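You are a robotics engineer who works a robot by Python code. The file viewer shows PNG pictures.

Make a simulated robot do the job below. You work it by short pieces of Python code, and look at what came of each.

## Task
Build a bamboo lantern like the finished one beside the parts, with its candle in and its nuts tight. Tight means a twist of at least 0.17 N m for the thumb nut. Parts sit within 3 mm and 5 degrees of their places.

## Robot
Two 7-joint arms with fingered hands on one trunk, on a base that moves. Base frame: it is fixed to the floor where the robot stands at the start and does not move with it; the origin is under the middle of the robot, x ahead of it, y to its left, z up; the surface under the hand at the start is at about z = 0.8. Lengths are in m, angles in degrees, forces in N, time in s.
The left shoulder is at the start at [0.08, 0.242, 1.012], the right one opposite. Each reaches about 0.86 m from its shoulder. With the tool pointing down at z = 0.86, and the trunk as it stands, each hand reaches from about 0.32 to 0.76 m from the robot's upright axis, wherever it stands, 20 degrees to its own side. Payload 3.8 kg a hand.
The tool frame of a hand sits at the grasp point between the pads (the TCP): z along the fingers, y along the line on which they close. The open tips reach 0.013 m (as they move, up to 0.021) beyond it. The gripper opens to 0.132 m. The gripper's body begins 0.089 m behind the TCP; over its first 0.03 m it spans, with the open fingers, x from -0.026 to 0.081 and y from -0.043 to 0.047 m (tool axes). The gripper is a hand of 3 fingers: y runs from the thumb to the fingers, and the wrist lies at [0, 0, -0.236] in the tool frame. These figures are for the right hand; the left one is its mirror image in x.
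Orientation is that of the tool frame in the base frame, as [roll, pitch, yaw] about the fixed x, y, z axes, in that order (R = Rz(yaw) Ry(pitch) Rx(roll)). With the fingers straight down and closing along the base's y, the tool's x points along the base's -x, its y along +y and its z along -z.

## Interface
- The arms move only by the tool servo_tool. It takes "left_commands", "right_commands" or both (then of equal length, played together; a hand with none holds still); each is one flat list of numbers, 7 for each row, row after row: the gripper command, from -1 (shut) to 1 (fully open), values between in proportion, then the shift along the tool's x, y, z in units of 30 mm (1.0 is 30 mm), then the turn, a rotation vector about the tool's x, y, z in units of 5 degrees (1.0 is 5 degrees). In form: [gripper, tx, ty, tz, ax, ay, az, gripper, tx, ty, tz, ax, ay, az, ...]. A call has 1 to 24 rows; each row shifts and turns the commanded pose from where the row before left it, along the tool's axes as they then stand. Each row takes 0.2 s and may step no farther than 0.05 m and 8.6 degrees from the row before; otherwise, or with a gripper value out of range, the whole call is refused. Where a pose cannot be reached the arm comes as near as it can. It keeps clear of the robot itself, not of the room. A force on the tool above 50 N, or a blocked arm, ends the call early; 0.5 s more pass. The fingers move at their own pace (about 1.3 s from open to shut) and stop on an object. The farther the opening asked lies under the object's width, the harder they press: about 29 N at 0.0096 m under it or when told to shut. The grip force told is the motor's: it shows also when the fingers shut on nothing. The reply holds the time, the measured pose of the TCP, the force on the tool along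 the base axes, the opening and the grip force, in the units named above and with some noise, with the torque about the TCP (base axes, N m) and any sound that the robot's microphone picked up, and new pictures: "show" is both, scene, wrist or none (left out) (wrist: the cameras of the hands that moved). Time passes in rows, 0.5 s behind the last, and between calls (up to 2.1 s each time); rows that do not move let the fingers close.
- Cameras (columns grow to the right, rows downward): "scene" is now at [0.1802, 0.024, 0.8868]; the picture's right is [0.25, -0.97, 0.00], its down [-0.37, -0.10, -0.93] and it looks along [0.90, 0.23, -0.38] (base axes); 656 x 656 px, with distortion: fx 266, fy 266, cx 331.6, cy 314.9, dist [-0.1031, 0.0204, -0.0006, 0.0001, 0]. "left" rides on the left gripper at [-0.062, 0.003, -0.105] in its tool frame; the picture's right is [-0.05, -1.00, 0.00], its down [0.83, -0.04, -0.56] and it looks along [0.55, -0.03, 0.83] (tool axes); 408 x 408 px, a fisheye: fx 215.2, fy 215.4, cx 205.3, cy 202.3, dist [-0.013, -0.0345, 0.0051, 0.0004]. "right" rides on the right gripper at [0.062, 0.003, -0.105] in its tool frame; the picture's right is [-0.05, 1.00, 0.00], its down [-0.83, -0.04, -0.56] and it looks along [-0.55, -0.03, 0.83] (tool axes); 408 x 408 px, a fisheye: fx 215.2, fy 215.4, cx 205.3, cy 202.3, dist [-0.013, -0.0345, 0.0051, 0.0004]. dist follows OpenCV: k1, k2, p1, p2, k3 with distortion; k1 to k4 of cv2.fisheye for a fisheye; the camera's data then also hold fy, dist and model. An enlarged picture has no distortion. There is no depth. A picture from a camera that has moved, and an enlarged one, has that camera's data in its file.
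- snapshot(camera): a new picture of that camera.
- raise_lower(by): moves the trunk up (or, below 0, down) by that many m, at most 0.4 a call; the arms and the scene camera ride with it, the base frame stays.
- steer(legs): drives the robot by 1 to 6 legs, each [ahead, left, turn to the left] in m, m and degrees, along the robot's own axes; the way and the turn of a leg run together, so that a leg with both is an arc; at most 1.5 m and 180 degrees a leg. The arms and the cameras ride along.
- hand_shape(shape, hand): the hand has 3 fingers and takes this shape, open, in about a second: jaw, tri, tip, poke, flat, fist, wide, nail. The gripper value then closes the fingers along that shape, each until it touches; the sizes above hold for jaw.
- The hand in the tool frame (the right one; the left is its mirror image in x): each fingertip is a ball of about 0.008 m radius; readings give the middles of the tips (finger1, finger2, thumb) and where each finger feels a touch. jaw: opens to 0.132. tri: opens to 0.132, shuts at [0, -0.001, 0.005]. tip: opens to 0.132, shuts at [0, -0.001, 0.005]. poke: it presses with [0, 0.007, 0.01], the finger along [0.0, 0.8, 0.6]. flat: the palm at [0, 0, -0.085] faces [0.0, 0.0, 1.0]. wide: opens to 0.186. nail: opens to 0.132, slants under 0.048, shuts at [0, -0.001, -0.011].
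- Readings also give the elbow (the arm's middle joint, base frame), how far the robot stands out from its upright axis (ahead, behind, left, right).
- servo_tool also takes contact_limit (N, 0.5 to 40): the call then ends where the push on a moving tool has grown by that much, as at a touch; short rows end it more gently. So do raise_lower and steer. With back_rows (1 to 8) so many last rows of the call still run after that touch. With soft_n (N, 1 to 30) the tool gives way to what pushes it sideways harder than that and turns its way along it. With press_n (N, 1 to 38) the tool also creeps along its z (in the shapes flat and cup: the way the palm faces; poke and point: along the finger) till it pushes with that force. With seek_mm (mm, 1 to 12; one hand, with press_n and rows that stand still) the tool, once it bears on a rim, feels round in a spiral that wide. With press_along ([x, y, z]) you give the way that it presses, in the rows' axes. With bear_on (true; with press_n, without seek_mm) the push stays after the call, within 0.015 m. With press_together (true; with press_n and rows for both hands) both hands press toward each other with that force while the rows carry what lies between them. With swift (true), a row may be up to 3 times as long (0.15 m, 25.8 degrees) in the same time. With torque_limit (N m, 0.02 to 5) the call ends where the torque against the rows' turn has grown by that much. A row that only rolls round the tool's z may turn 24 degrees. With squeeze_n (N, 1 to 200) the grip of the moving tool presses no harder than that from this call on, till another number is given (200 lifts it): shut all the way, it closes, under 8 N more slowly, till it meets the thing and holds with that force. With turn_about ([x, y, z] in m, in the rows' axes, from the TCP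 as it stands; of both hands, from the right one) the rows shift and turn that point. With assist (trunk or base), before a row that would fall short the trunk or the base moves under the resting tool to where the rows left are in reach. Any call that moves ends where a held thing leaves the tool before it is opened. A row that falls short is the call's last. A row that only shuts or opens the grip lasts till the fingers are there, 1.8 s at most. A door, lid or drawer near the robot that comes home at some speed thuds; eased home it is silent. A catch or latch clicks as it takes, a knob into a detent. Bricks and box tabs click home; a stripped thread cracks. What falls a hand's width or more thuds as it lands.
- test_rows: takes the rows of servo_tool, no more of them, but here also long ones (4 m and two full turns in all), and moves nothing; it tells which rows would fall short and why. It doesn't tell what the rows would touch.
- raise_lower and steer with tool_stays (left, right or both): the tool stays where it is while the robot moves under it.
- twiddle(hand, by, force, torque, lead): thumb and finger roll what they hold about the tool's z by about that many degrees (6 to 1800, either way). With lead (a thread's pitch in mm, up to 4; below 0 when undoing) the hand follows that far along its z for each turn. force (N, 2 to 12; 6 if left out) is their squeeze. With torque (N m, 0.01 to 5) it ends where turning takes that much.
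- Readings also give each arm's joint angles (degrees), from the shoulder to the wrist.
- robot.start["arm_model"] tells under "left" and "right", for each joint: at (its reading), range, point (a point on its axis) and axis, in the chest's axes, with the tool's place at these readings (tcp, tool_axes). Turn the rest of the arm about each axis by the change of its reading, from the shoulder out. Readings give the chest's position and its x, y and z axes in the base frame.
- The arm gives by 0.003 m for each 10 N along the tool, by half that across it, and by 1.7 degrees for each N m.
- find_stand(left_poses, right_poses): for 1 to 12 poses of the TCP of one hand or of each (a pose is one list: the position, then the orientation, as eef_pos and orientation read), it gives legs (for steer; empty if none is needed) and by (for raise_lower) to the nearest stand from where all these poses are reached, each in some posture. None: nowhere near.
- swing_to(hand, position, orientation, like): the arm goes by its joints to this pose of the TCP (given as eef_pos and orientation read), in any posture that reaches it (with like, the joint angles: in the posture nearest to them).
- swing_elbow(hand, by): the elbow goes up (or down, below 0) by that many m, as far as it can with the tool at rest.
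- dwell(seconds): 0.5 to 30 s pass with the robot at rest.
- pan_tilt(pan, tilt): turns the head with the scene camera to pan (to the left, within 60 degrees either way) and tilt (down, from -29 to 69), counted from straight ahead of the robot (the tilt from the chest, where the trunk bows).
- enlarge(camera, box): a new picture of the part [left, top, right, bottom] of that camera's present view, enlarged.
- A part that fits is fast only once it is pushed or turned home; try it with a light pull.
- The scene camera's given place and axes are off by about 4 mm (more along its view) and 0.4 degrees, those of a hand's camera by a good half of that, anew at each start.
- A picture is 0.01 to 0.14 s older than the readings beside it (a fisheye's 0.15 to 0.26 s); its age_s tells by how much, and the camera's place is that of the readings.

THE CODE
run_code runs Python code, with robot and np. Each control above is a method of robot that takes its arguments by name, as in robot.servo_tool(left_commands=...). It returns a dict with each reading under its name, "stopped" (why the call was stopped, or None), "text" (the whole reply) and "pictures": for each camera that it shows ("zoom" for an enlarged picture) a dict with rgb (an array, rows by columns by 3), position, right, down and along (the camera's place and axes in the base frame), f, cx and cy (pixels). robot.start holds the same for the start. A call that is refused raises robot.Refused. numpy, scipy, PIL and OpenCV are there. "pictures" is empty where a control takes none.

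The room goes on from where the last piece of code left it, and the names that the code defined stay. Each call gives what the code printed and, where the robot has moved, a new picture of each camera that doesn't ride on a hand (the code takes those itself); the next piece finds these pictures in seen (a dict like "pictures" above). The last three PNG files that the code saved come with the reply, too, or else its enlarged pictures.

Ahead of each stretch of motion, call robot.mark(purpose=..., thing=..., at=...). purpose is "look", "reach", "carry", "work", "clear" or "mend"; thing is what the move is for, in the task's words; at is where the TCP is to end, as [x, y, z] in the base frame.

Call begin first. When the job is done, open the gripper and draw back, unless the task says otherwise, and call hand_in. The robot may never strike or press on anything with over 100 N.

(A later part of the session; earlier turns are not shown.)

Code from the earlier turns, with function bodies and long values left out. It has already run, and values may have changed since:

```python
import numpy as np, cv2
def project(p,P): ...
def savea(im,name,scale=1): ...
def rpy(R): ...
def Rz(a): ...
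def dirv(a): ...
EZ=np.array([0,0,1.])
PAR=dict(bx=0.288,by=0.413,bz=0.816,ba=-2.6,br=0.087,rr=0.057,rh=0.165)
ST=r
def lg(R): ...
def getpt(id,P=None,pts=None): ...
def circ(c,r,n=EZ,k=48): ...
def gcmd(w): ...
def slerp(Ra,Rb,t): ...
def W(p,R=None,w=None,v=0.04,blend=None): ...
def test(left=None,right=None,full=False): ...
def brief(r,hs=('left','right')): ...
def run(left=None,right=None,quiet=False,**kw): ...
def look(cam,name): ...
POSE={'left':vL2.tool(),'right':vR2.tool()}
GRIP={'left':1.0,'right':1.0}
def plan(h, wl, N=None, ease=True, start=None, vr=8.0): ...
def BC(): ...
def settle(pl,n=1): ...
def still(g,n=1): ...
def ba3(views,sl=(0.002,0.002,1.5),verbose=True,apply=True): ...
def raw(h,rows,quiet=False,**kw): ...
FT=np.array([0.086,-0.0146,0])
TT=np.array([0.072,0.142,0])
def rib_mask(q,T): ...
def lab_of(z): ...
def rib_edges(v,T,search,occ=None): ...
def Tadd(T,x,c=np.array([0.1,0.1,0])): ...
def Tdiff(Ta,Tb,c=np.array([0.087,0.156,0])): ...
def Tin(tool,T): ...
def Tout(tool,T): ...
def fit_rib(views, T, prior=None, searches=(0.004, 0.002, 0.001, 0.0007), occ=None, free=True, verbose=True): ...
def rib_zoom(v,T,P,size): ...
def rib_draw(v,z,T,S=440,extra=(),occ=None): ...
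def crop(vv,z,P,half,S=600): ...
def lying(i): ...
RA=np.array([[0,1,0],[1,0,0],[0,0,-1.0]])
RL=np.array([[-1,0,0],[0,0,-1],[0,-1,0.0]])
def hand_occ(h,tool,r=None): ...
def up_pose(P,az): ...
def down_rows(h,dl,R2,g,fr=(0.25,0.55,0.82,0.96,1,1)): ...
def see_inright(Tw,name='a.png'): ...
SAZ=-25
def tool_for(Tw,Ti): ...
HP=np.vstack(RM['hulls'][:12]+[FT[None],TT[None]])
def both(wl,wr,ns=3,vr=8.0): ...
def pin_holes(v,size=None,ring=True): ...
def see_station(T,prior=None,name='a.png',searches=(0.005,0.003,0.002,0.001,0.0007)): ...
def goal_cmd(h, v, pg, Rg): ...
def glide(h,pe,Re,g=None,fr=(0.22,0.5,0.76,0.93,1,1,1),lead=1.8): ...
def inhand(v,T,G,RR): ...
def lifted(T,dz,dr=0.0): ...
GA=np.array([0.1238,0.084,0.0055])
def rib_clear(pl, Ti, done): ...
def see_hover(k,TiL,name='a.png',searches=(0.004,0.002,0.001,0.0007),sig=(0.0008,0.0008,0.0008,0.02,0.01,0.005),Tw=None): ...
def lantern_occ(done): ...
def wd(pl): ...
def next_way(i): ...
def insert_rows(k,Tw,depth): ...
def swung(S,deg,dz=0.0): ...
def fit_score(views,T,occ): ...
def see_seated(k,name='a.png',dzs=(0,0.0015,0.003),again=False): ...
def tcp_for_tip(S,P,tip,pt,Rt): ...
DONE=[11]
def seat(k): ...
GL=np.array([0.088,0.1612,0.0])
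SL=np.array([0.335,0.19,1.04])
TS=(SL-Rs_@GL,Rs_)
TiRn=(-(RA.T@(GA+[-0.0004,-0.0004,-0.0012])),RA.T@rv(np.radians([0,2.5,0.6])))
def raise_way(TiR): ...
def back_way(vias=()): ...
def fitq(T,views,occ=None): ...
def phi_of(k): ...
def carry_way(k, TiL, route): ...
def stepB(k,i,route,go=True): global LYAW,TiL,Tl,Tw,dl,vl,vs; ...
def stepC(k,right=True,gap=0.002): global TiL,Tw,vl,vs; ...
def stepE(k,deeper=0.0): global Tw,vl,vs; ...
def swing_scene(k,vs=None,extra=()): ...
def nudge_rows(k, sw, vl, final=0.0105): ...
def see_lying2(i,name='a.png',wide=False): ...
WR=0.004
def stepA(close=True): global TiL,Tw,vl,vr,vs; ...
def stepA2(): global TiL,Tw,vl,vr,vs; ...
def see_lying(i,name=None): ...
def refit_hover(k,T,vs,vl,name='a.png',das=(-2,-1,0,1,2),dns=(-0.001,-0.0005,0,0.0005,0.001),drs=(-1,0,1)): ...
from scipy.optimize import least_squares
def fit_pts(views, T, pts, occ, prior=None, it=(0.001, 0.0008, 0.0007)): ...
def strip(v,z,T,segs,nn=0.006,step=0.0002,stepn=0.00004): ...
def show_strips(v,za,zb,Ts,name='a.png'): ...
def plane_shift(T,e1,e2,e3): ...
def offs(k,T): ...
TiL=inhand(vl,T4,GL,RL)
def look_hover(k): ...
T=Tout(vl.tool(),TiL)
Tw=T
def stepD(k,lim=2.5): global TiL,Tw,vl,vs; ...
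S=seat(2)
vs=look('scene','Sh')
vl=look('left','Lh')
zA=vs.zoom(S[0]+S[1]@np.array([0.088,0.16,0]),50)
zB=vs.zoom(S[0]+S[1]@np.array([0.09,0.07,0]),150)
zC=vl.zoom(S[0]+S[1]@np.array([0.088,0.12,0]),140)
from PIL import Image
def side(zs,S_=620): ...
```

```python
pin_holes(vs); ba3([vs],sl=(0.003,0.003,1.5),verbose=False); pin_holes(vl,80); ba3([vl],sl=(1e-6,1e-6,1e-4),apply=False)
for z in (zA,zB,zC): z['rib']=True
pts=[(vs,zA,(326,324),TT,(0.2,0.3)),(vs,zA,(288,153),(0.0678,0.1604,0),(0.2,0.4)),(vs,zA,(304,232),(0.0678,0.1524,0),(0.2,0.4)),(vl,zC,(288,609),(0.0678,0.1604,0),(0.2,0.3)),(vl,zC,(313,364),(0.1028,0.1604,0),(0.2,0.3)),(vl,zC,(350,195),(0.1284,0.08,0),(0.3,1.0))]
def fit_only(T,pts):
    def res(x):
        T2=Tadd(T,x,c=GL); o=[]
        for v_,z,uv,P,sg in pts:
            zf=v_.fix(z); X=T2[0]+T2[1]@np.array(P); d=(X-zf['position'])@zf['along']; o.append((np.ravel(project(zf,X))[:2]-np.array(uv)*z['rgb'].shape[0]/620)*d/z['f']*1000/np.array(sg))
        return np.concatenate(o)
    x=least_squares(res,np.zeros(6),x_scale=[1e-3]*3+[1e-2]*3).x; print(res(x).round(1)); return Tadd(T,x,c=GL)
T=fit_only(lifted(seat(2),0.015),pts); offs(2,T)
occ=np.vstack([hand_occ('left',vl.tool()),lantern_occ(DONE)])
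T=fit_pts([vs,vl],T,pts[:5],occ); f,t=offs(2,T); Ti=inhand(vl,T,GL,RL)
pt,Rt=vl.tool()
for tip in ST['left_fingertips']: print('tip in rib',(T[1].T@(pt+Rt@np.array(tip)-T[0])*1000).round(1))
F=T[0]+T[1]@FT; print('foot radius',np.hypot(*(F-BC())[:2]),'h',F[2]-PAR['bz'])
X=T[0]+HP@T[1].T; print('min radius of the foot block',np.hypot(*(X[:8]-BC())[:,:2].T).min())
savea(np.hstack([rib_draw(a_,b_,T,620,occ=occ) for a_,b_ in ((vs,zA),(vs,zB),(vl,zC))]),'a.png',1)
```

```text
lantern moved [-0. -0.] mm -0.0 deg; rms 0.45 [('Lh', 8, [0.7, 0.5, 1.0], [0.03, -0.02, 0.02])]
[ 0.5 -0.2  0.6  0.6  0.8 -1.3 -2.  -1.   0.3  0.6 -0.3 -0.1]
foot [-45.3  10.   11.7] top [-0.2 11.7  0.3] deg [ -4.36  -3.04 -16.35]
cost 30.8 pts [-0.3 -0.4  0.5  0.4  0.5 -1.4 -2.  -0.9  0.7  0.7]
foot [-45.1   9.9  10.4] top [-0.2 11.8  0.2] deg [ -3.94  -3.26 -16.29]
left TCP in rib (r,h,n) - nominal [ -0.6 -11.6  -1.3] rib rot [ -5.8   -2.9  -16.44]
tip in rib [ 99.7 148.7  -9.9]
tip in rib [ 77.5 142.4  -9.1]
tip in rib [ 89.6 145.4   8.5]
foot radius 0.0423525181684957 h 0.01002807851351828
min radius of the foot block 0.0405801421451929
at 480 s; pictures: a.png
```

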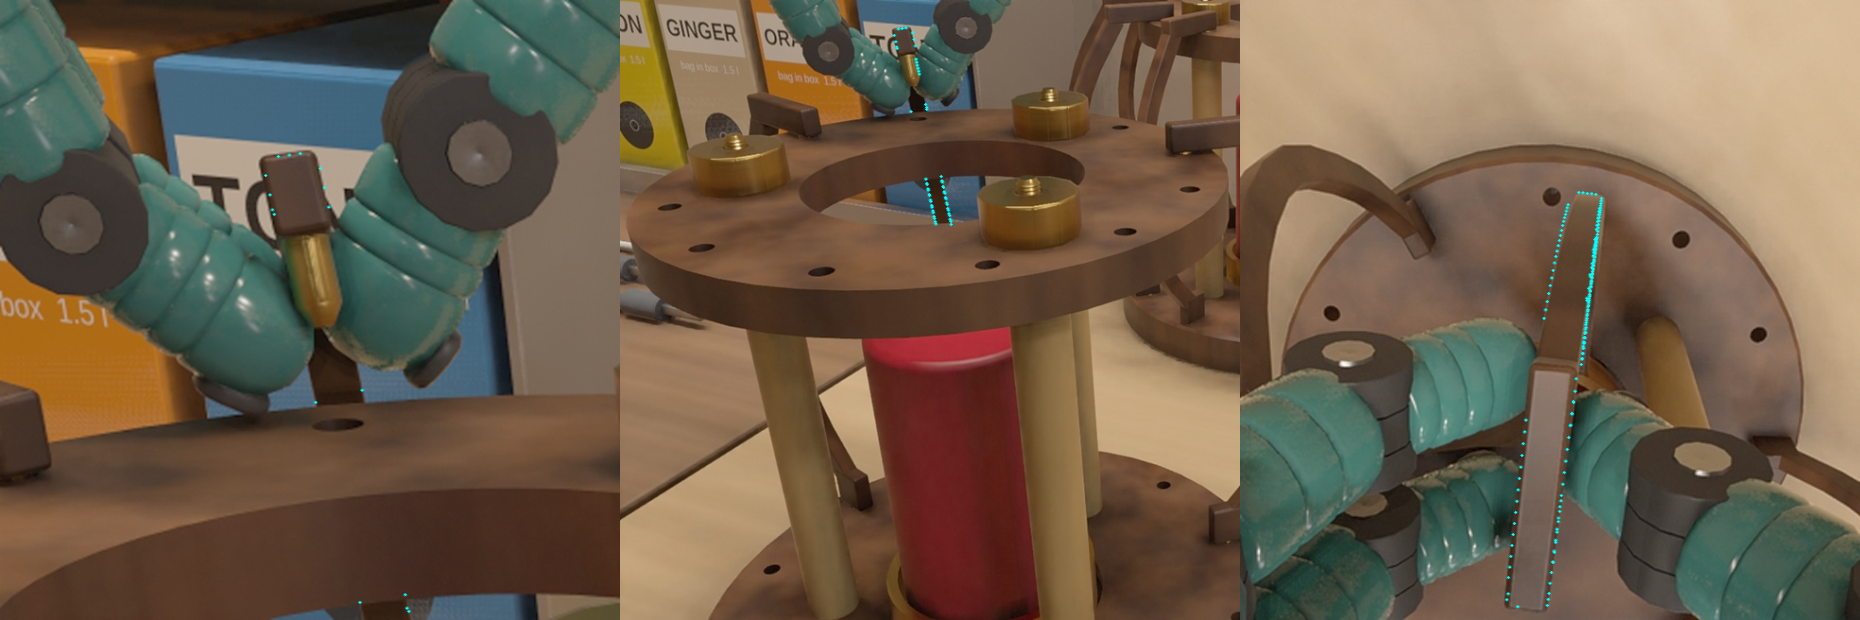

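```python
TiH=Ti; p,R=POSE['left']; y0=phi_of(2)
def PP(az,r_,z): return np.array([*(BC()+r_*dirv(az))[:2],z])
Rr=lambda y: Rz(y-y0)@R
wl_=[W(PP(50.3,0.092,0.996),v=0.004,blend=0.005),W(PP(49,0.132,1.003),v=0.012,blend=0.02),W(PP(12,0.142,1.012),Rr(22),v=0.022,blend=0.04),W(PP(-20,0.175,1.028),Rr(-3),v=0.024,blend=0.04),W(PP(-47,0.205,1.04),Rr(-18),v=0.024,blend=0.04),W(SL,Rr(SAZ),v=0.02)]
a=plan('left',wl_); print(len(a),rib_clear(a,TiH,DONE))
P_=np.array([x[0] for x in a]); print((np.linalg.norm(np.diff(P_,axis=0),axis=1)*1000).round(0)); print((np.linalg.norm(np.diff(P_,2,axis=0),axis=1)/0.04).round(2))
Th=Tout((SL,Rr(SAZ)),TiH); pg=Th[0]+Th[1]@GA; Rg=Th[1]@RA; print(pg,rpy(Rg),tool_for(TS,TiRn)[0])
```

```text
24 [9, 12, 16, 19, 21, 24, 26, 29, 31, 26, 23, 25, 21, 9, 10, 24, 41, 58, 74, 82, 82, 82, 82, 82]
[ 3.  6. 11. 12. 14. 20. 21. 22. 22. 23. 23. 23. 23. 23. 23. 23. 21. 20. 20. 19. 19. 14.  5.]
[0.07 0.19 0.02 0.18 0.44 0.08 0.03 0.06 0.06 0.05 0.04 0.09 0.1  0.08 0.06 0.12 0.12 0.09 0.02 0.   0.13 0.24]
[0.3438 0.1714 0.9675] [-105.3241  -73.0558  -12.8534] [0.3635 0.166  0.9611]
(P, N=None, vr=8.0, ease=True)
at 480 s; pictures: none, as the robot has not moved
```

```python
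a=plan('left',[W(PP(50.3,0.092,0.996),v=0.004,blend=0.005),W(PP(48,0.134,1.003),v=0.009)]); print(len(a),rib_clear(a,TiH,DONE))
robot.mark(purpose='mend',thing='rib',at=list(a[-1][0]))
r=run(left=settle(a,1),quiet=True); print(r['stopped'],r['left_ft_force'],r['left_fingertips'],r['left_gripper_width'],r['left_finger_force'],r.get('left_touch'))
vs=look('scene','Sh'); vl=look('left','Lh'); T=Tout(vl.tool(),TiH)
zA=rib_zoom(vs,T,(0.088,0.15,0),50); zB=rib_zoom(vs,T,(0.09,0.07,0),150); zC=rib_zoom(vl,T,(0.1,0.13,0),140)
occ=np.vstack([hand_occ('left',vl.tool()),lantern_occ(DONE)])
savea(np.hstack([rib_draw(a_,b_,T,620,occ=occ) for a_,b_ in ((vs,zA),(vs,zB),(vl,zC))]),'a.png',1)
```

```text
9 [9, 12, 16, 18, 19, 21, 22, 23, 24]
None [0.2, -0.3, 0.0] [[-0.0123, 0.0093, 0.0045], [0.0113, 0.0077, 0.005], [0.0005, -0.0104, 0.0025]] 0.0039 1.2 None
at 483 s; pictures: scene, a.png
```

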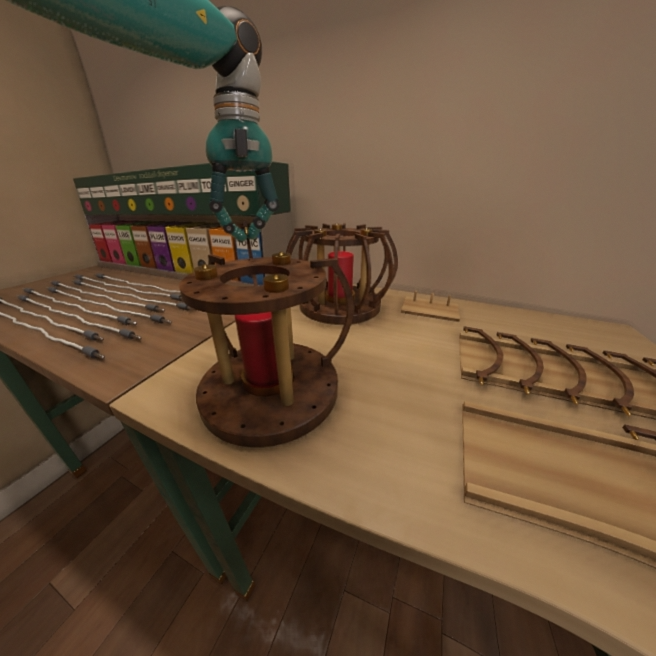

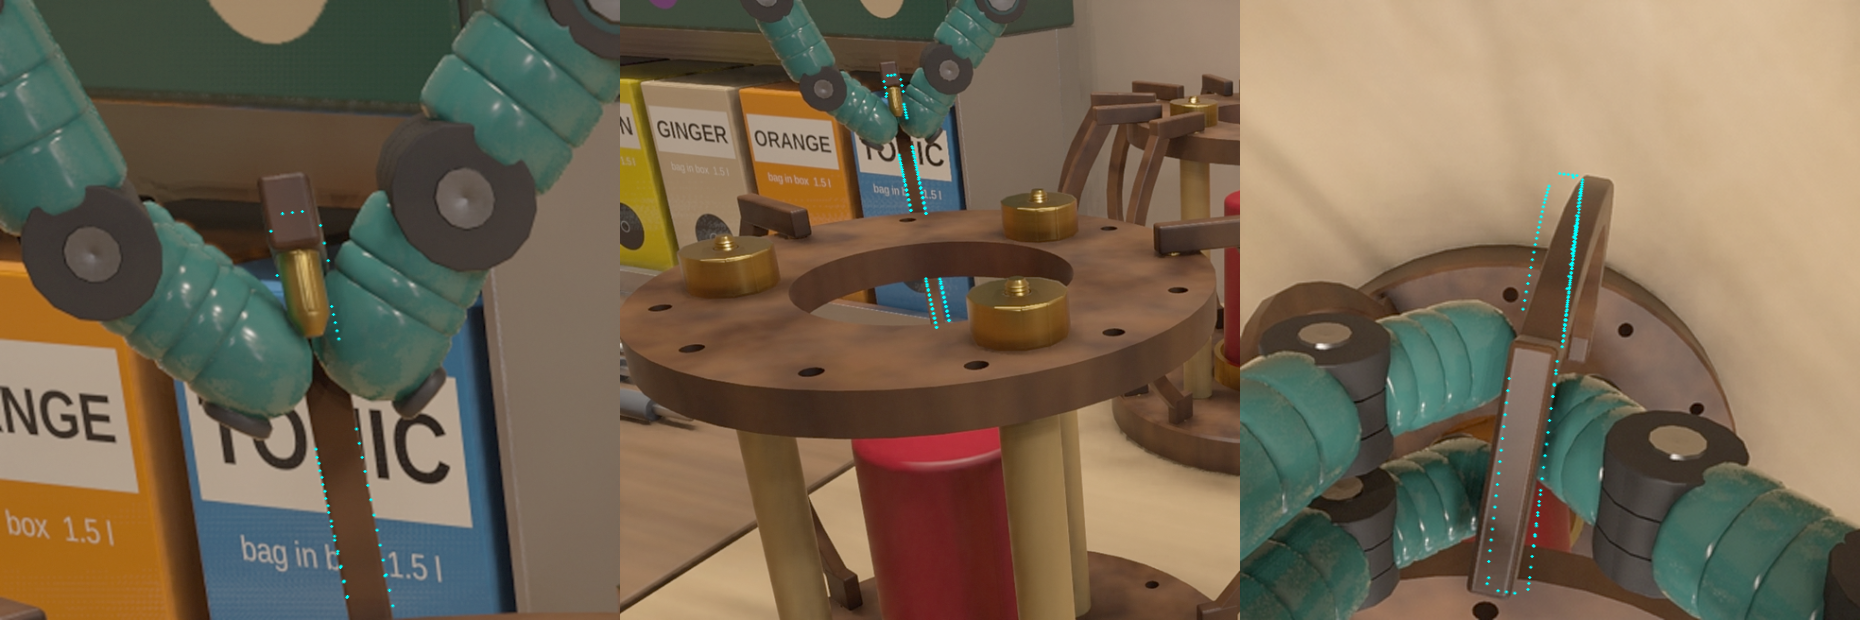

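```python
vs=look('scene','Sh'); vl=look('left','Lh'); pin_holes(vs); ba3([vs],sl=(0.003,0.003,1.5),verbose=False); pin_holes(vl,80); ba3([vl],sl=(1e-6,1e-6,1e-4),apply=False)
zA=rib_zoom(vs,T,(0.088,0.15,0),50); zB=rib_zoom(vs,T,(0.09,0.07,0),150); zC=rib_zoom(vl,T,(0.1,0.13,0),140)
pts=[(vs,zA,(314,335),TT,(0.2,0.3)),(vs,zA,(284,175),(0.0678,0.1604,0),(0.2,0.4)),(vs,zA,(296,246),(0.0678,0.1524,0),(0.2,0.4)),(vl,zC,(251,594),(0.0678,0.1604,0),(0.2,0.3)),(vl,zC,(295,343),(0.1028,0.1604,0),(0.2,0.3)),(vl,zC,(358,178),(0.1284,0.08,0),(0.3,1.0))]
T=fit_only(T,pts); occ=np.vstack([hand_occ('left',vl.tool()),lantern_occ(DONE)])
T=fit_pts([vs,vl],T,pts[:5],occ); f,t=offs(2,T); Ti=inhand(vl,T,GL,RL)
pt,Rt=vl.tool()
for tip in ST['left_fingertips']: print('tip in rib',(T[1].T@(pt+Rt@np.array(tip)-T[0])*1000).round(1))
savea(np.hstack([rib_draw(a_,b_,T,620,occ=occ) for a_,b_ in ((vs,zA),(vs,zB),(vl,zC))]),'a.png',1)
```

```text
lantern moved [-0. -0.] mm 0.0 deg; rms 0.56 [('Lh', 10, [0.5, 0.3, 2.1], [0.03, -0.0, -0.01])]
[ 3.4 -0.3 -5.1  1.1 -1.2 -0.4  3.  -0.8  0.6  1.3 -1.  -0.5]
cost 121.0 pts [ 3.  -0.1 -5.8  1.3 -1.9 -0.3  2.3 -0.9  1.5  1.3]
foot [-1.4 27.4 25.5] top [45.4 28.   5.6] deg [ -7.63  -5.84 -16.77]
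left TCP in rib (r,h,n) - nominal [ -1.1 -13.5  -1.6] rib rot [ -9.51  -5.47 -16.86]
tip in rib [ 98.8 148.5 -12.3]
tip in rib [ 76.6 140.8  -9.2]
tip in rib [ 88.3 143.7   8.2]
at 483 s; pictures: a.png
```

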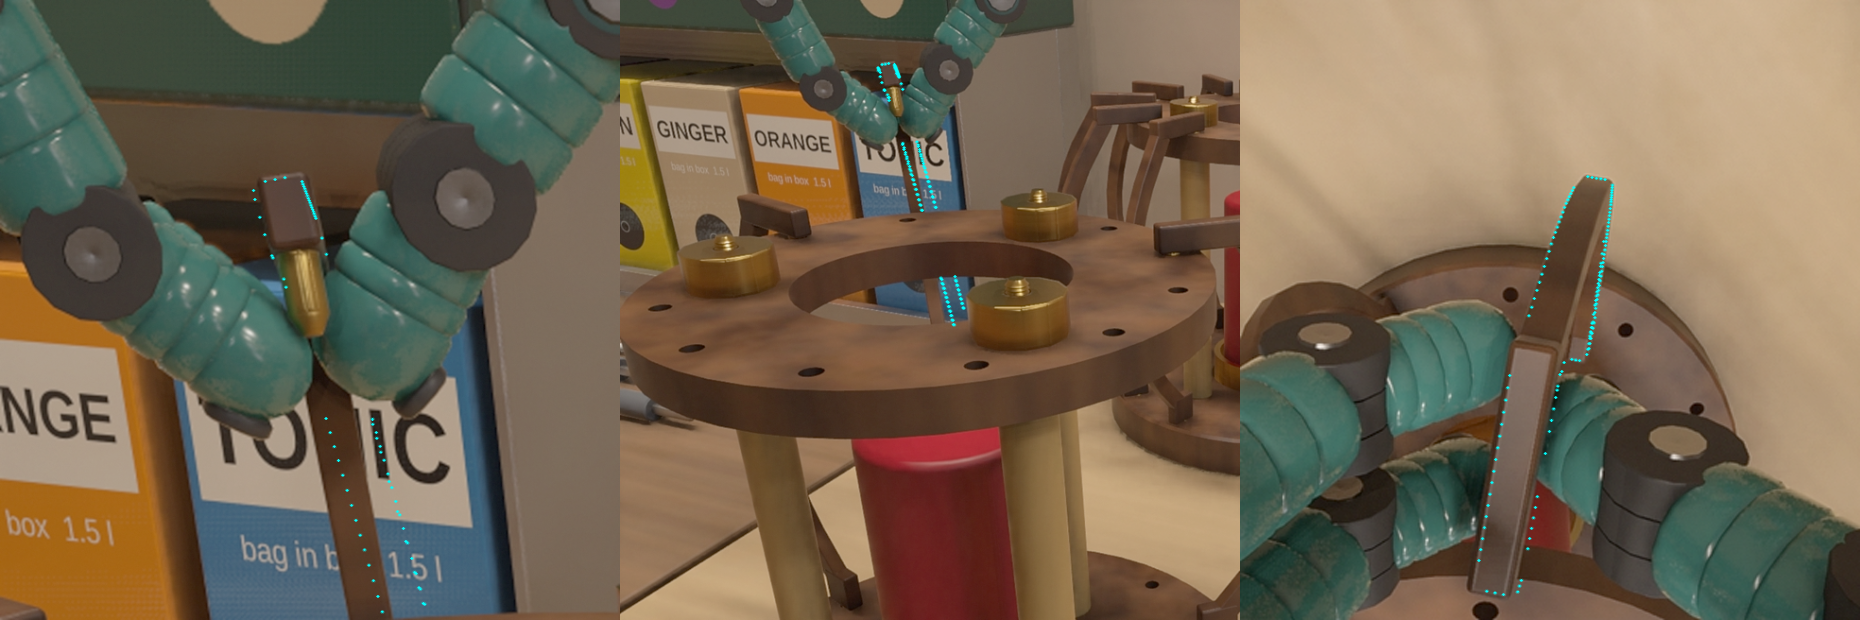

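```python
TiH2=Tadd(TiH,0.5*Tdiff(TiH,Ti,GL),c=GL)
wl_=[W(PP(12,0.146,1.010),Rr(22),v=0.018,blend=0.04),W(PP(-20,0.185,1.026),Rr(-3),v=0.022,blend=0.04),W(PP(-47,0.215,1.04),Rr(-18),v=0.022,blend=0.04),W(SL,Rr(SAZ),v=0.016)]
Th=Tout((SL,Rr(SAZ)),TiH2); pg=Th[0]+Th[1]@GA; Rg=Th[1]@RA
def raise_to(pe,Re):
    p,R=POSE['right']; p1=p+0.022*EZ; p2=p+0.065*EZ+0.1*(pe-p)*[1,1,0]
    for off in np.arange(0,0.12,0.01):
        w_=[W(p1,v=0.012,blend=0.012),W(p2,slerp(R,Re,0.12),v=0.035,blend=0.03),W((p2+pe)/2+[off,0,0.012],slerp(R,Re,0.55),blend=0.07),W(pe,Re)]
        if wd(plan('right',w_)).min()>0.285: break
    return w_
a,b=both(wl_,raise_to(pg-0.038*Rg[:,2],Rg),ns=2); print(len(a),rib_clear(a,TiH2,DONE)); print(rpy(Rg),pg)
P_=np.array([x[0] for x in a]); print((np.linalg.norm(np.diff(P_,axis=0),axis=1)*1000).round(0)); print((np.linalg.norm(np.diff(P_,2,axis=0),axis=1)/0.04).round(2))
print(test(left=a,right=b), wd(b).min())
```

```text
25 [25, 26, 28, 29, 31, 23, 18, 18, 22, 20, 17, 21, 31, 46, 60, 72, 84, 84, 84, 84, 84, 84, 84, 84, 84]
[-111.6254  -72.2974   -7.8425] [0.3426 0.1688 0.9688]
[12. 17. 17. 18. 19. 20. 21. 21. 21. 21. 21. 21. 21. 19. 18. 16. 15. 15. 15. 15. 11.  4.  0.  0.]
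[0.12 0.   0.03 0.04 0.05 0.05 0.02 0.05 0.09 0.09 0.07 0.03 0.1  0.11 0.09 0.07 0.01 0.   0.   0.11 0.18 0.09 0.  ]
rows 25 | left hand would fall short: row 9, 10, 11, 12 (row 9: the arm is stretched; short by 0.017 m and 4.0 degrees; another posture of the arm reaches the last pose; with assist the robot looks for a place from which the rows are in reach)
False 0.271123653460416
at 483 s; pictures: scene
```

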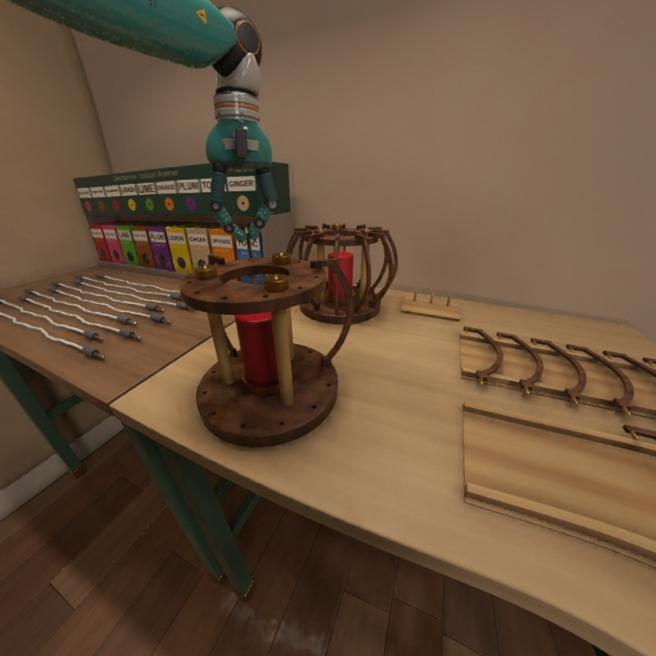

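```python
wl_=[W(PP(12,0.135,1.008),Rr(46),v=0.016,blend=0.04),W(PP(-18,0.155,1.016),Rr(42),v=0.020,blend=0.04),W(PP(-48,0.175,1.03),Rr(15),v=0.020,blend=0.04),W(SL,Rr(SAZ),v=0.016)]
a,b=both(wl_,raise_to(pg-0.038*Rg[:,2],Rg),ns=2); print(len(a),rib_clear(a,TiH2,DONE))
P_=np.array([x[0] for x in a]); print((np.linalg.norm(np.diff(P_,axis=0),axis=1)*1000).round(0)); print((np.linalg.norm(np.diff(P_,2,axis=0),axis=1)/0.04).round(2))
print([round(np.degrees(np.linalg.norm(lg(y[1]@x[1].T))),1) for x,y in zip(a[:-1],a[1:])])
print(test(left=a,right=b), wd(b).round(3))
```

```text
24 [25, 26, 27, 28, 29, 32, 32, 26, 18, 17, 22, 29, 39, 49, 61, 73, 78, 79, 81, 82, 83, 84, 84, 84]
[12. 16. 16. 16. 17. 18. 19. 20. 20. 20. 20. 19. 19. 18. 17. 16. 16. 16. 16. 12.  4.  0.  0.]
[0.1  0.   0.02 0.04 0.04 0.04 0.05 0.07 0.07 0.07 0.04 0.04 0.04 0.04 0.04 0.02 0.   0.   0.1  0.19 0.1  0.  ]
[np.float64(0.5), np.float64(0.7), np.float64(0.7), np.float64(0.8), np.float64(0.8), np.float64(0.9), np.float64(1.0), np.float64(1.4), np.float64(2.8), np.float64(4.1), np.float64(5.3), np.float64(6.0), np.float64(6.1), np.float64(6.2), np.float64(6.3), np.float64(6.2), np.float64(6.2), np.float64(6.2), np.float64(6.2), np.float64(4.6), np.float64(1.5), np.float64(0.0), np.float64(0.0)]
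rows 24 | every row is in reach
True [0.353 0.352 0.349 0.341 0.322 0.31  0.306 0.307 0.31  0.313 0.316 0.315 0.312 0.306 0.298 0.289 0.28  0.274 0.271 0.271 0.273 0.273 0.273 0.273]
at 483 s; pictures: scene
```

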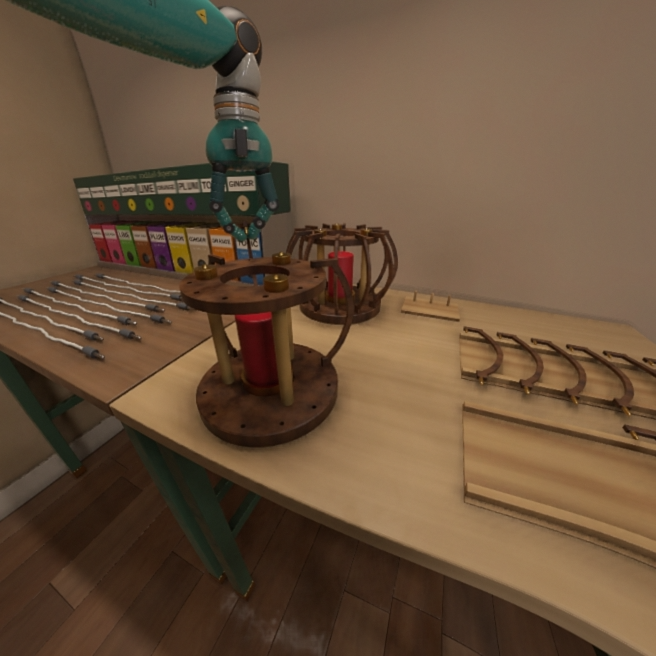

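```python
SLh=SL+0.022*dirv(SAZ)-0.005*EZ
wl_[-1]=W(SLh,Rr(SAZ),v=0.016); Th=Tout((SLh,Rr(SAZ)),TiH2); pg=Th[0]+Th[1]@GA; Rg=Th[1]@RA
a,b=both(wl_,raise_to(pg-0.036*Rg[:,2],Rg),ns=2); c=rib_clear(a,TiH2,DONE); print(len(a),min(c),wd(b).min())
if min(c)>12 and test(left=a,right=b):
    robot.mark(purpose='mend',thing='rib',at=list(SLh))
    r=run(left=a,right=b,quiet=True); LYAW=SAZ; print(r['stopped'],r['left_fingertips'],r['left_gripper_width'],r['left_finger_force'],r.get('left_touch'),r['right_joint angles'],r.get('sound'))
    vs=look('scene','Ss'); vl=look('left','Ls'); vr=look('right','Rs'); T=Tout(vl.tool(),TiH2)
    zA=rib_zoom(vs,T,(0.10,0.08,0),200); zC=rib_zoom(vl,T,(0.1,0.13,0),140); zD=rib_zoom(vr,T,(0.10,0.09,0),300)
    occ=np.vstack([hand_occ('left',vl.tool()),hand_occ('right',vr.tool())])
    savea(np.hstack([rib_draw(a_,b_,T,620,occ=occ) for a_,b_ in ((vs,zA),(vl,zC),(vr,zD))]),'a.png',1)
```

```text
24 16 0.28513611869740146
rows 24 | every row is in reach
None [[-0.0123, 0.0093, 0.0045], [0.0119, 0.0088, 0.004], [-0.0001, -0.0092, 0.0041]] 0.0025 1.2 None [-0.8, 44.0, -11.6, 133.9, -138.6, 22.5, -73.6] None
at 487 s; pictures: scene, a.png
```

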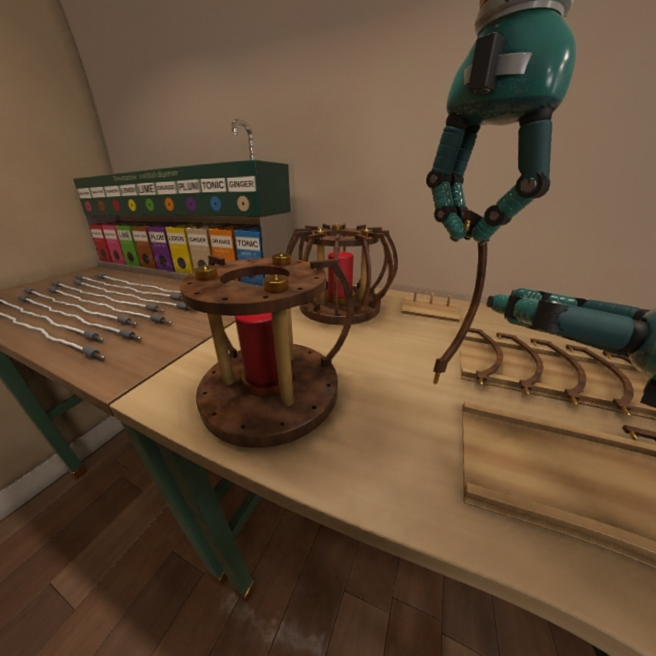

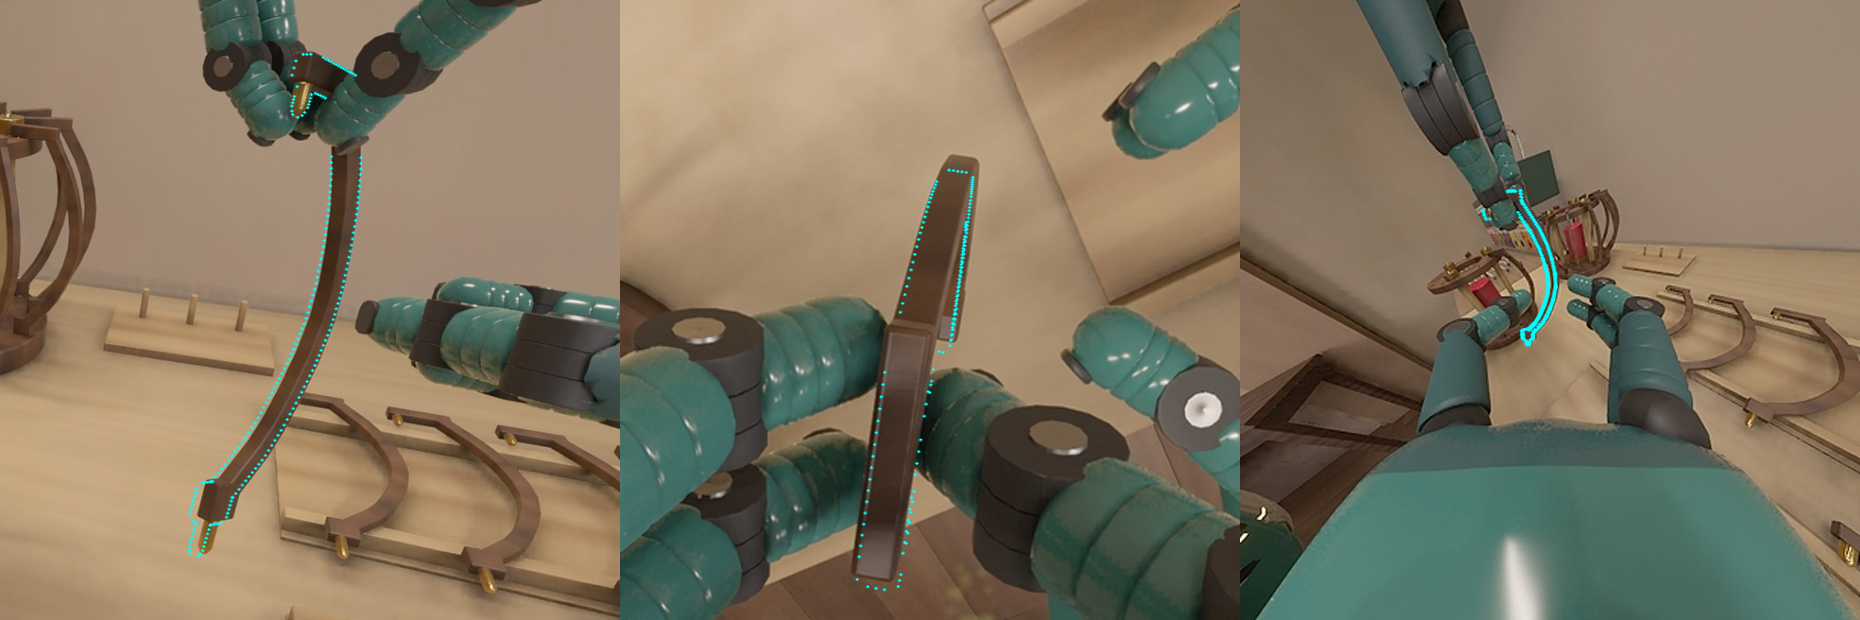

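```python
Tw,vs,vl,vr=see_station(T,name=None,searches=(0.006,0.004,0.003,0.002,0.001)); inhand(vl,Tw,GL,RL); inhand(vr,Tw,GA,RA)
pe,Re=goal_cmd('right',vr,Tw[0]+Tw[1]@GA,Tw[1]@RA); p,R=POSE['right']; d=pe-p; print(R.T@d*1000,np.degrees(lg(R.T@Re)))
dz=(d@R[:,2])*R[:,2]; b=[(p+(d-dz)*min(1,2.5*f)+dz*f,slerp(R,Re,min(1,2.5*f)),GRIP['right']) for f in (0.12,0.32,0.55,0.76,0.92,1,1,1)]
if np.linalg.norm(d-dz)<0.008 and test(right=b):
    robot.mark(purpose='mend',thing='rib',at=list(pe))
    r=run(right=b,contact_limit=2,quiet=True); print(r['stopped'])
    Tw,vs,vl,vr=see_station(Tw,searches=(0.005,0.003,0.002,0.001)); inhand(vl,Tw,GL,RL); inhand(vr,Tw,GA,RA)
```

```text
rib fit [('scene', 194, 188, 0.14, 14, [0.0, -0.0, 0.0], [-0.01, -0.01, 0.01]), ('left', 141, 117, 0.14, 4, [1.5, 1.0, 0.5], [0.08, -0.04, 0.0]), ('right', 270, 147, 0.24, 2, [0.4, 1.2, 0.6], [0.02, -0.05, -0.07])] sd foot,top [[0.14, 0.11, 0.13], [0.18, 0.12, 0.17]]
left TCP in rib (r,h,n) - nominal [ -2.9 -12.9  -1. ] rib rot [ -8.66  -4.15 -15.93]
right TCP in rib (r,h,n) - nominal [-5.1 -1.8 35.5] rib rot [-0.34  0.06  0.48]
[ 1.641   5.1423 35.5148] [ 0.0642 -0.3382 -0.4833]
rows 8 | every row is in reach
None
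rib fit [('scene', 168, 161, 0.16, 14, [-0.1, 0.0, 0.0], [-0.01, -0.02, -0.01]), ('left', 99, 86, 0.1, 4, [0.9, 1.0, 0.6], [0.06, -0.02, 0.02]), ('right', 270, 195, 0.19, 2, [0.6, 2.2, 0.6], [0.05, -0.01, -0.03])] sd foot,top [[0.14, 0.12, 0.13], [0.19, 0.12, 0.17]]
left TCP in rib (r,h,n) - nominal [ -2.8 -12.8  -1. ] rib rot [ -8.54  -4.31 -16.09]
right TCP in rib (r,h,n) - nominal [ 0.  -0.9 -1.2] rib rot [-0.29 -0.01  0.32]
at 490 s; pictures: scene, a.png
```

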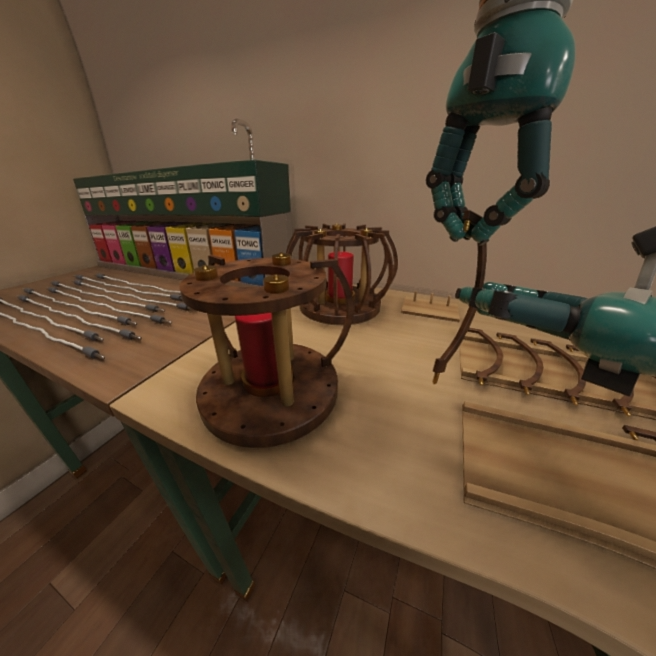

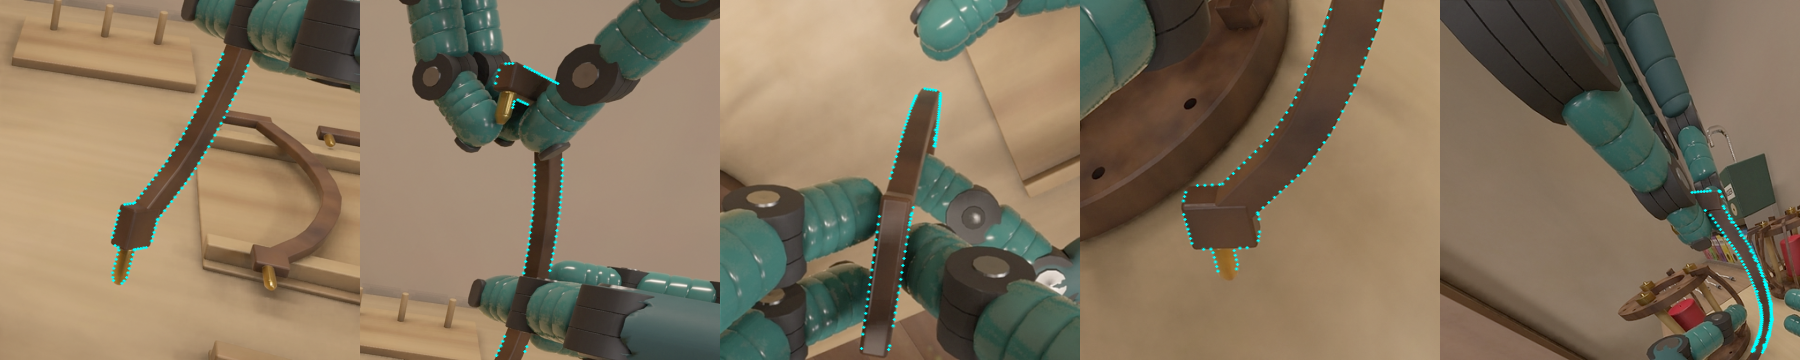

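```python
robot.mark(purpose='mend',thing='rib',at=list(POSE['right'][0]))
TiRm=Tin(POSE['right'],Tw); TiL0=Tin(POSE['left'],Tw)
r=raw('right',still(gcmd(WR),2),squeeze_n=14,quiet=True); t=r.get('right_touch'); print('right',r['right_gripper_width'],r['right_finger_force'],t)
if r['right_finger_force']>3.5 and t and all(x is not None for x in t):
    g_=gcmd(0.028); a=[(*POSE['left'],g_)]*2; b=[(*POSE['right'],GRIP['right'])]*2
    pl0=Tw[1].T@(POSE['left'][0]-Tw[0]); Rl0=Tw[1].T@POSE['left'][1]; c0=Tw[0]+Tw[1]@GA; c1=TS[0]+TS[1]@GA
    for f in (0.1,0.32,0.58,0.82,0.96,1,1,1):
        Rw=slerp(Tw[1],TS[1],f); Tf=(c0+(c1-c0)*f-Rw@GA,Rw)
        b.append((*tool_for(Tf,TiRm),GRIP['right'])); a.append((Tf[0]+Rw@(pl0+(GL+[0,0.002,0]-pl0)*f),Rw@slerp(Rl0,RL,f),g_))
    if test(left=a,right=b):
        r=run(left=a,right=b,quiet=True); print(r['stopped'],r['right_gripper_width'],r['right_finger_force'],r['right_joint angles'])
        Tw,vs,vl,vr=see_station(Tout(POSE['right'],TiRm),searches=(0.006,0.004,0.003,0.002,0.001,0.0007)); inhand(vl,Tw,GL,RL); inhand(vr,Tw,GA,RA)
```

```text
right 0.007 9.7 [[0.0114, 0.0044, 0.0043], [-0.0097, 0.0038, 0.0043], [-0.0001, -0.0041, 0.0032]]
rows 10 | every row is in reach
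None 0.007 10.4 [8.7, 46.6, -22.9, 123.1, -142.5, 7.1, -85.3]
rib fit [('scene', 194, 179, 0.16, 14, [0.1, 0.1, -0.0], [-0.0, -0.01, 0.01]), ('left', 162, 159, 0.05, 5, [1.1, 0.3, 0.3], [0.03, -0.01, -0.0]), ('right', 236, 163, 0.17, 3, [0.5, 1.5, 1.6], [0.01, -0.07, -0.06])] sd foot,top [[0.18, 0.12, 0.13], [0.21, 0.12, 0.15]]
left TCP in rib (r,h,n) - nominal [-3.   1.4 -3.8] rib rot [-1.26  2.77 -2.49]
right TCP in rib (r,h,n) - nominal [-0.5 -1.4 -2. ] rib rot [-1.27  3.03 -2.3 ]
at 494 s; pictures: scene, a.png
```

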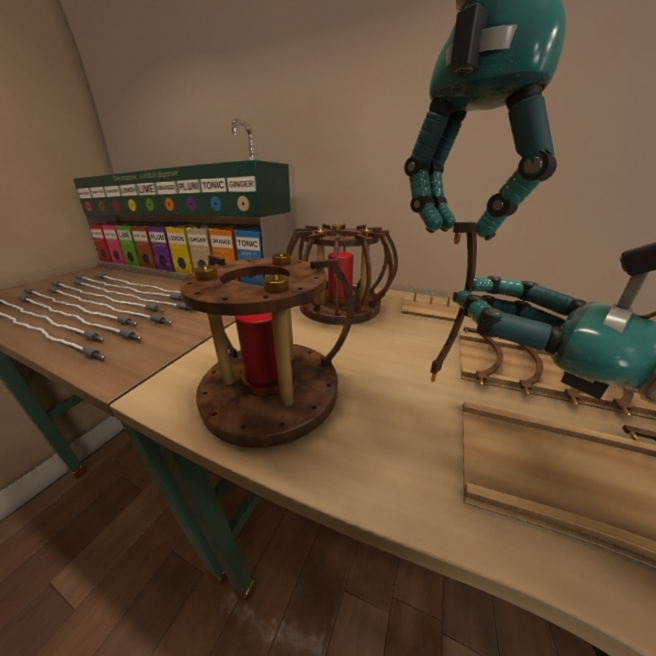

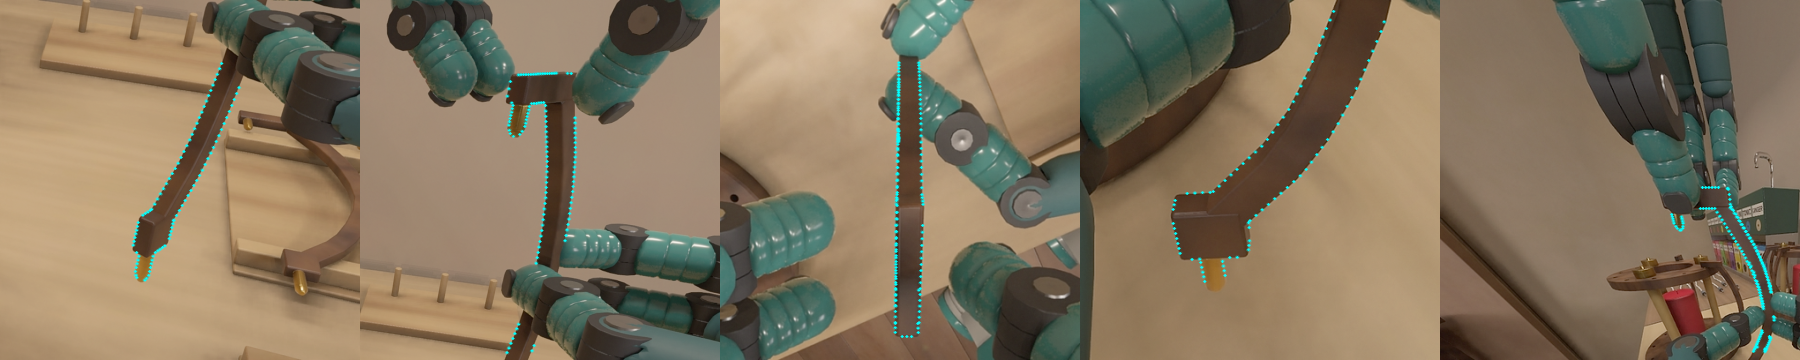

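```python
WL=0.0012
def stepA2(fr=(0.25,0.55,0.8,0.94,0.985,1,1,1),purpose='reach'):
    global Tw,vs,vl,vr,TiL
    pe,Re=goal_cmd('left',vl,Tw[0]+Tw[1]@(GL+[0,-0.0005,0.0008]),Tw[1]@RL); robot.mark(purpose=purpose,thing='rib',at=list(pe))
    r=run(left=glide('left',pe,Re,fr=fr),contact_limit=3,quiet=True)
    if r['stopped']: brief(r); return False
    Tw,vs,vl,vr=see_station(Tw,name=None,searches=(0.003,0.002,0.001,0.0007)); TiL=inhand(vl,Tw,GL,RL); e=TiL[1].T@(-TiL[0])-GL
    if abs(e[0])>0.0018 or abs(e[1])>0.0016 or abs(e[2])>0.003:
        pe,Re=goal_cmd('left',vl,Tw[0]+Tw[1]@(GL+0.25*e),Tw[1]@RL); r=run(left=glide('left',pe,Re,fr=(0.7,1)),quiet=True); print('corrected')
    r=raw('left',still(gcmd(WL),2),squeeze_n=12,quiet=True)
    t=r.get('left_touch'); print('left',r['left_gripper_width'],r['left_finger_force'],t,r['left_ft_force'],r['right_ft_force'])
    if not t or any(x is None for x in t) or r['left_finger_force']<4: see_station(Tw); return False
    robot.mark(purpose='clear',thing='rib',at=list(POSE['right'][0]))
    r=raw('right',still(gcmd(0.030),3),quiet=True)
    Tw,vs,vl,vr=see_station(Tw,searches=(0.005,0.003,0.002,0.001,0.0007)); TiL=inhand(vl,Tw,GL,RL); print(r['left_fingertips'],r['left_gripper_width'],r['left_finger_force']); return True
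print(stepA2(fr=(0.45,0.85,1,1,1),purpose='mend'))
```

```text
rib fit [('scene', 202, 191, 0.15, 14, [0.1, 0.1, -0.0], [-0.01, -0.01, 0.01]), ('left', 152, 149, 0.06, 6, [0.4, 0.7, 0.8], [0.08, -0.0, 0.03]), ('right', 234, 150, 0.2, 3, [0.3, 1.4, 1.5], [0.02, -0.04, -0.08])] sd foot,top [[0.18, 0.12, 0.13], [0.21, 0.11, 0.15]]
left TCP in rib (r,h,n) - nominal [-0.7 -1.8  0.9] rib rot [ 0.23  0.1  -0.21]
corrected
left 0.0025 11.9 [[-0.0112, 0.0019, 0.006], [0.0123, 0.0023, 0.0052], [-0.0005, -0.0034, 0.0033]] [0.3, 0.5, 0.5] [-0.6, 0.1, -0.1]
rib fit [('scene', 181, 166, 0.13, 14, [0.1, 0.1, 0.1], [-0.03, -0.0, 0.01]), ('left', 135, 119, 0.13, 6, [0.9, -0.3, 0.8], [0.09, -0.08, 0.07]), ('right', 255, 83, 0.43, 2, [0.3, 1.3, 1.0], [0.07, -0.02, -0.1])] sd foot,top [[0.17, 0.12, 0.14], [0.18, 0.12, 0.15]]
left TCP in rib (r,h,n) - nominal [ 2.7  0.2 -0.7] rib rot [-1.13 -2.52  1.12]
[[-0.0123, 0.0079, 0.0037], [0.0117, 0.0086, 0.0043], [-0.0004, -0.0104, 0.0037]] 0.003 12.1
True
at 499 s; pictures: scene, a.png
```

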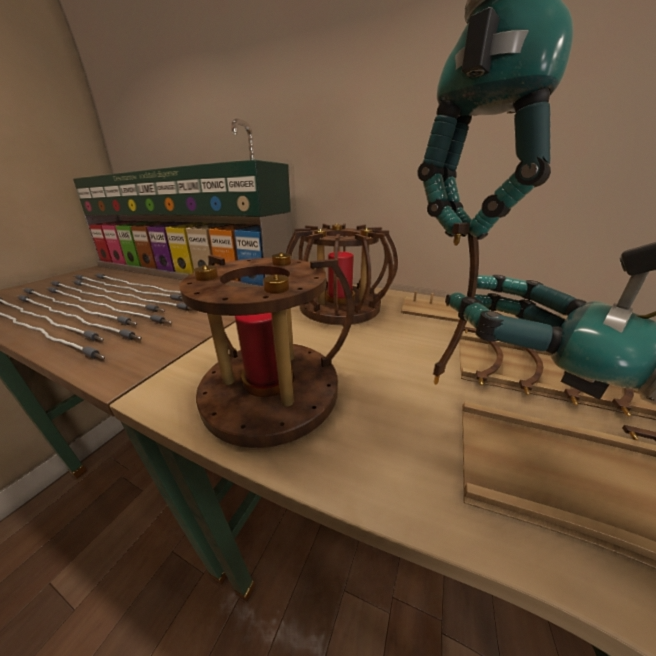

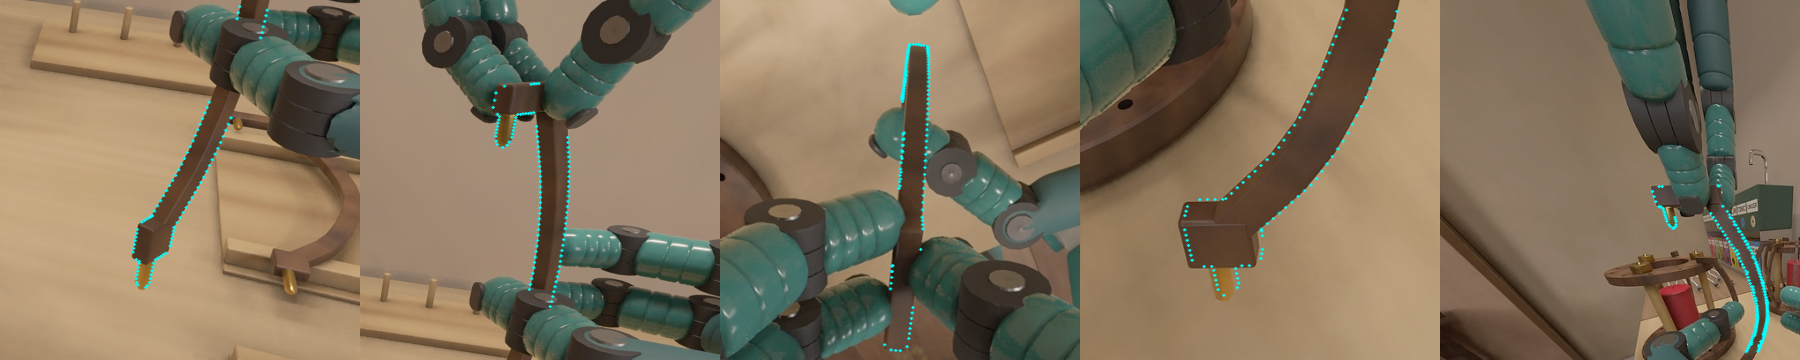

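```python
za=rib_zoom(vl,Tw,(0.09,0.16,0),68); zr=rib_zoom(vr,Tw,(0.09,0.155,0),50); zs_=rib_zoom(vs,Tw,(0.09,0.155,0),50)
pt,Rt=vl.tool(); tips=[pt+Rt@np.array(t) for t in ST['left_fingertips']]
for t in tips: print('tip in rib',(Tw[1].T@(t-Tw[0])*1000).round(1))
print(ST.get('left_touch'))
ex=[Tw[0]+HP[[13,12,14,15,13]]@Tw[1].T]+[circ(t,0.008) for t in tips]
savea(np.hstack([rib_draw(a_,b_,Tw,620,extra=ex) for a_,b_ in ((vl,za),(vr,zr),(vs,zs_))]),'a.png',1)
```

```text
tip in rib [102.6 157.6  -9.2]
tip in rib [ 78.6 157.5  -8.9]
tip in rib [ 91.5 157.5   9.6]
[[-0.0103, 0.0027, 0.0051], [0.012, 0.0025, 0.0047], [-0.0001, -0.0041, 0.0041]]
at 499 s; pictures: a.png
```

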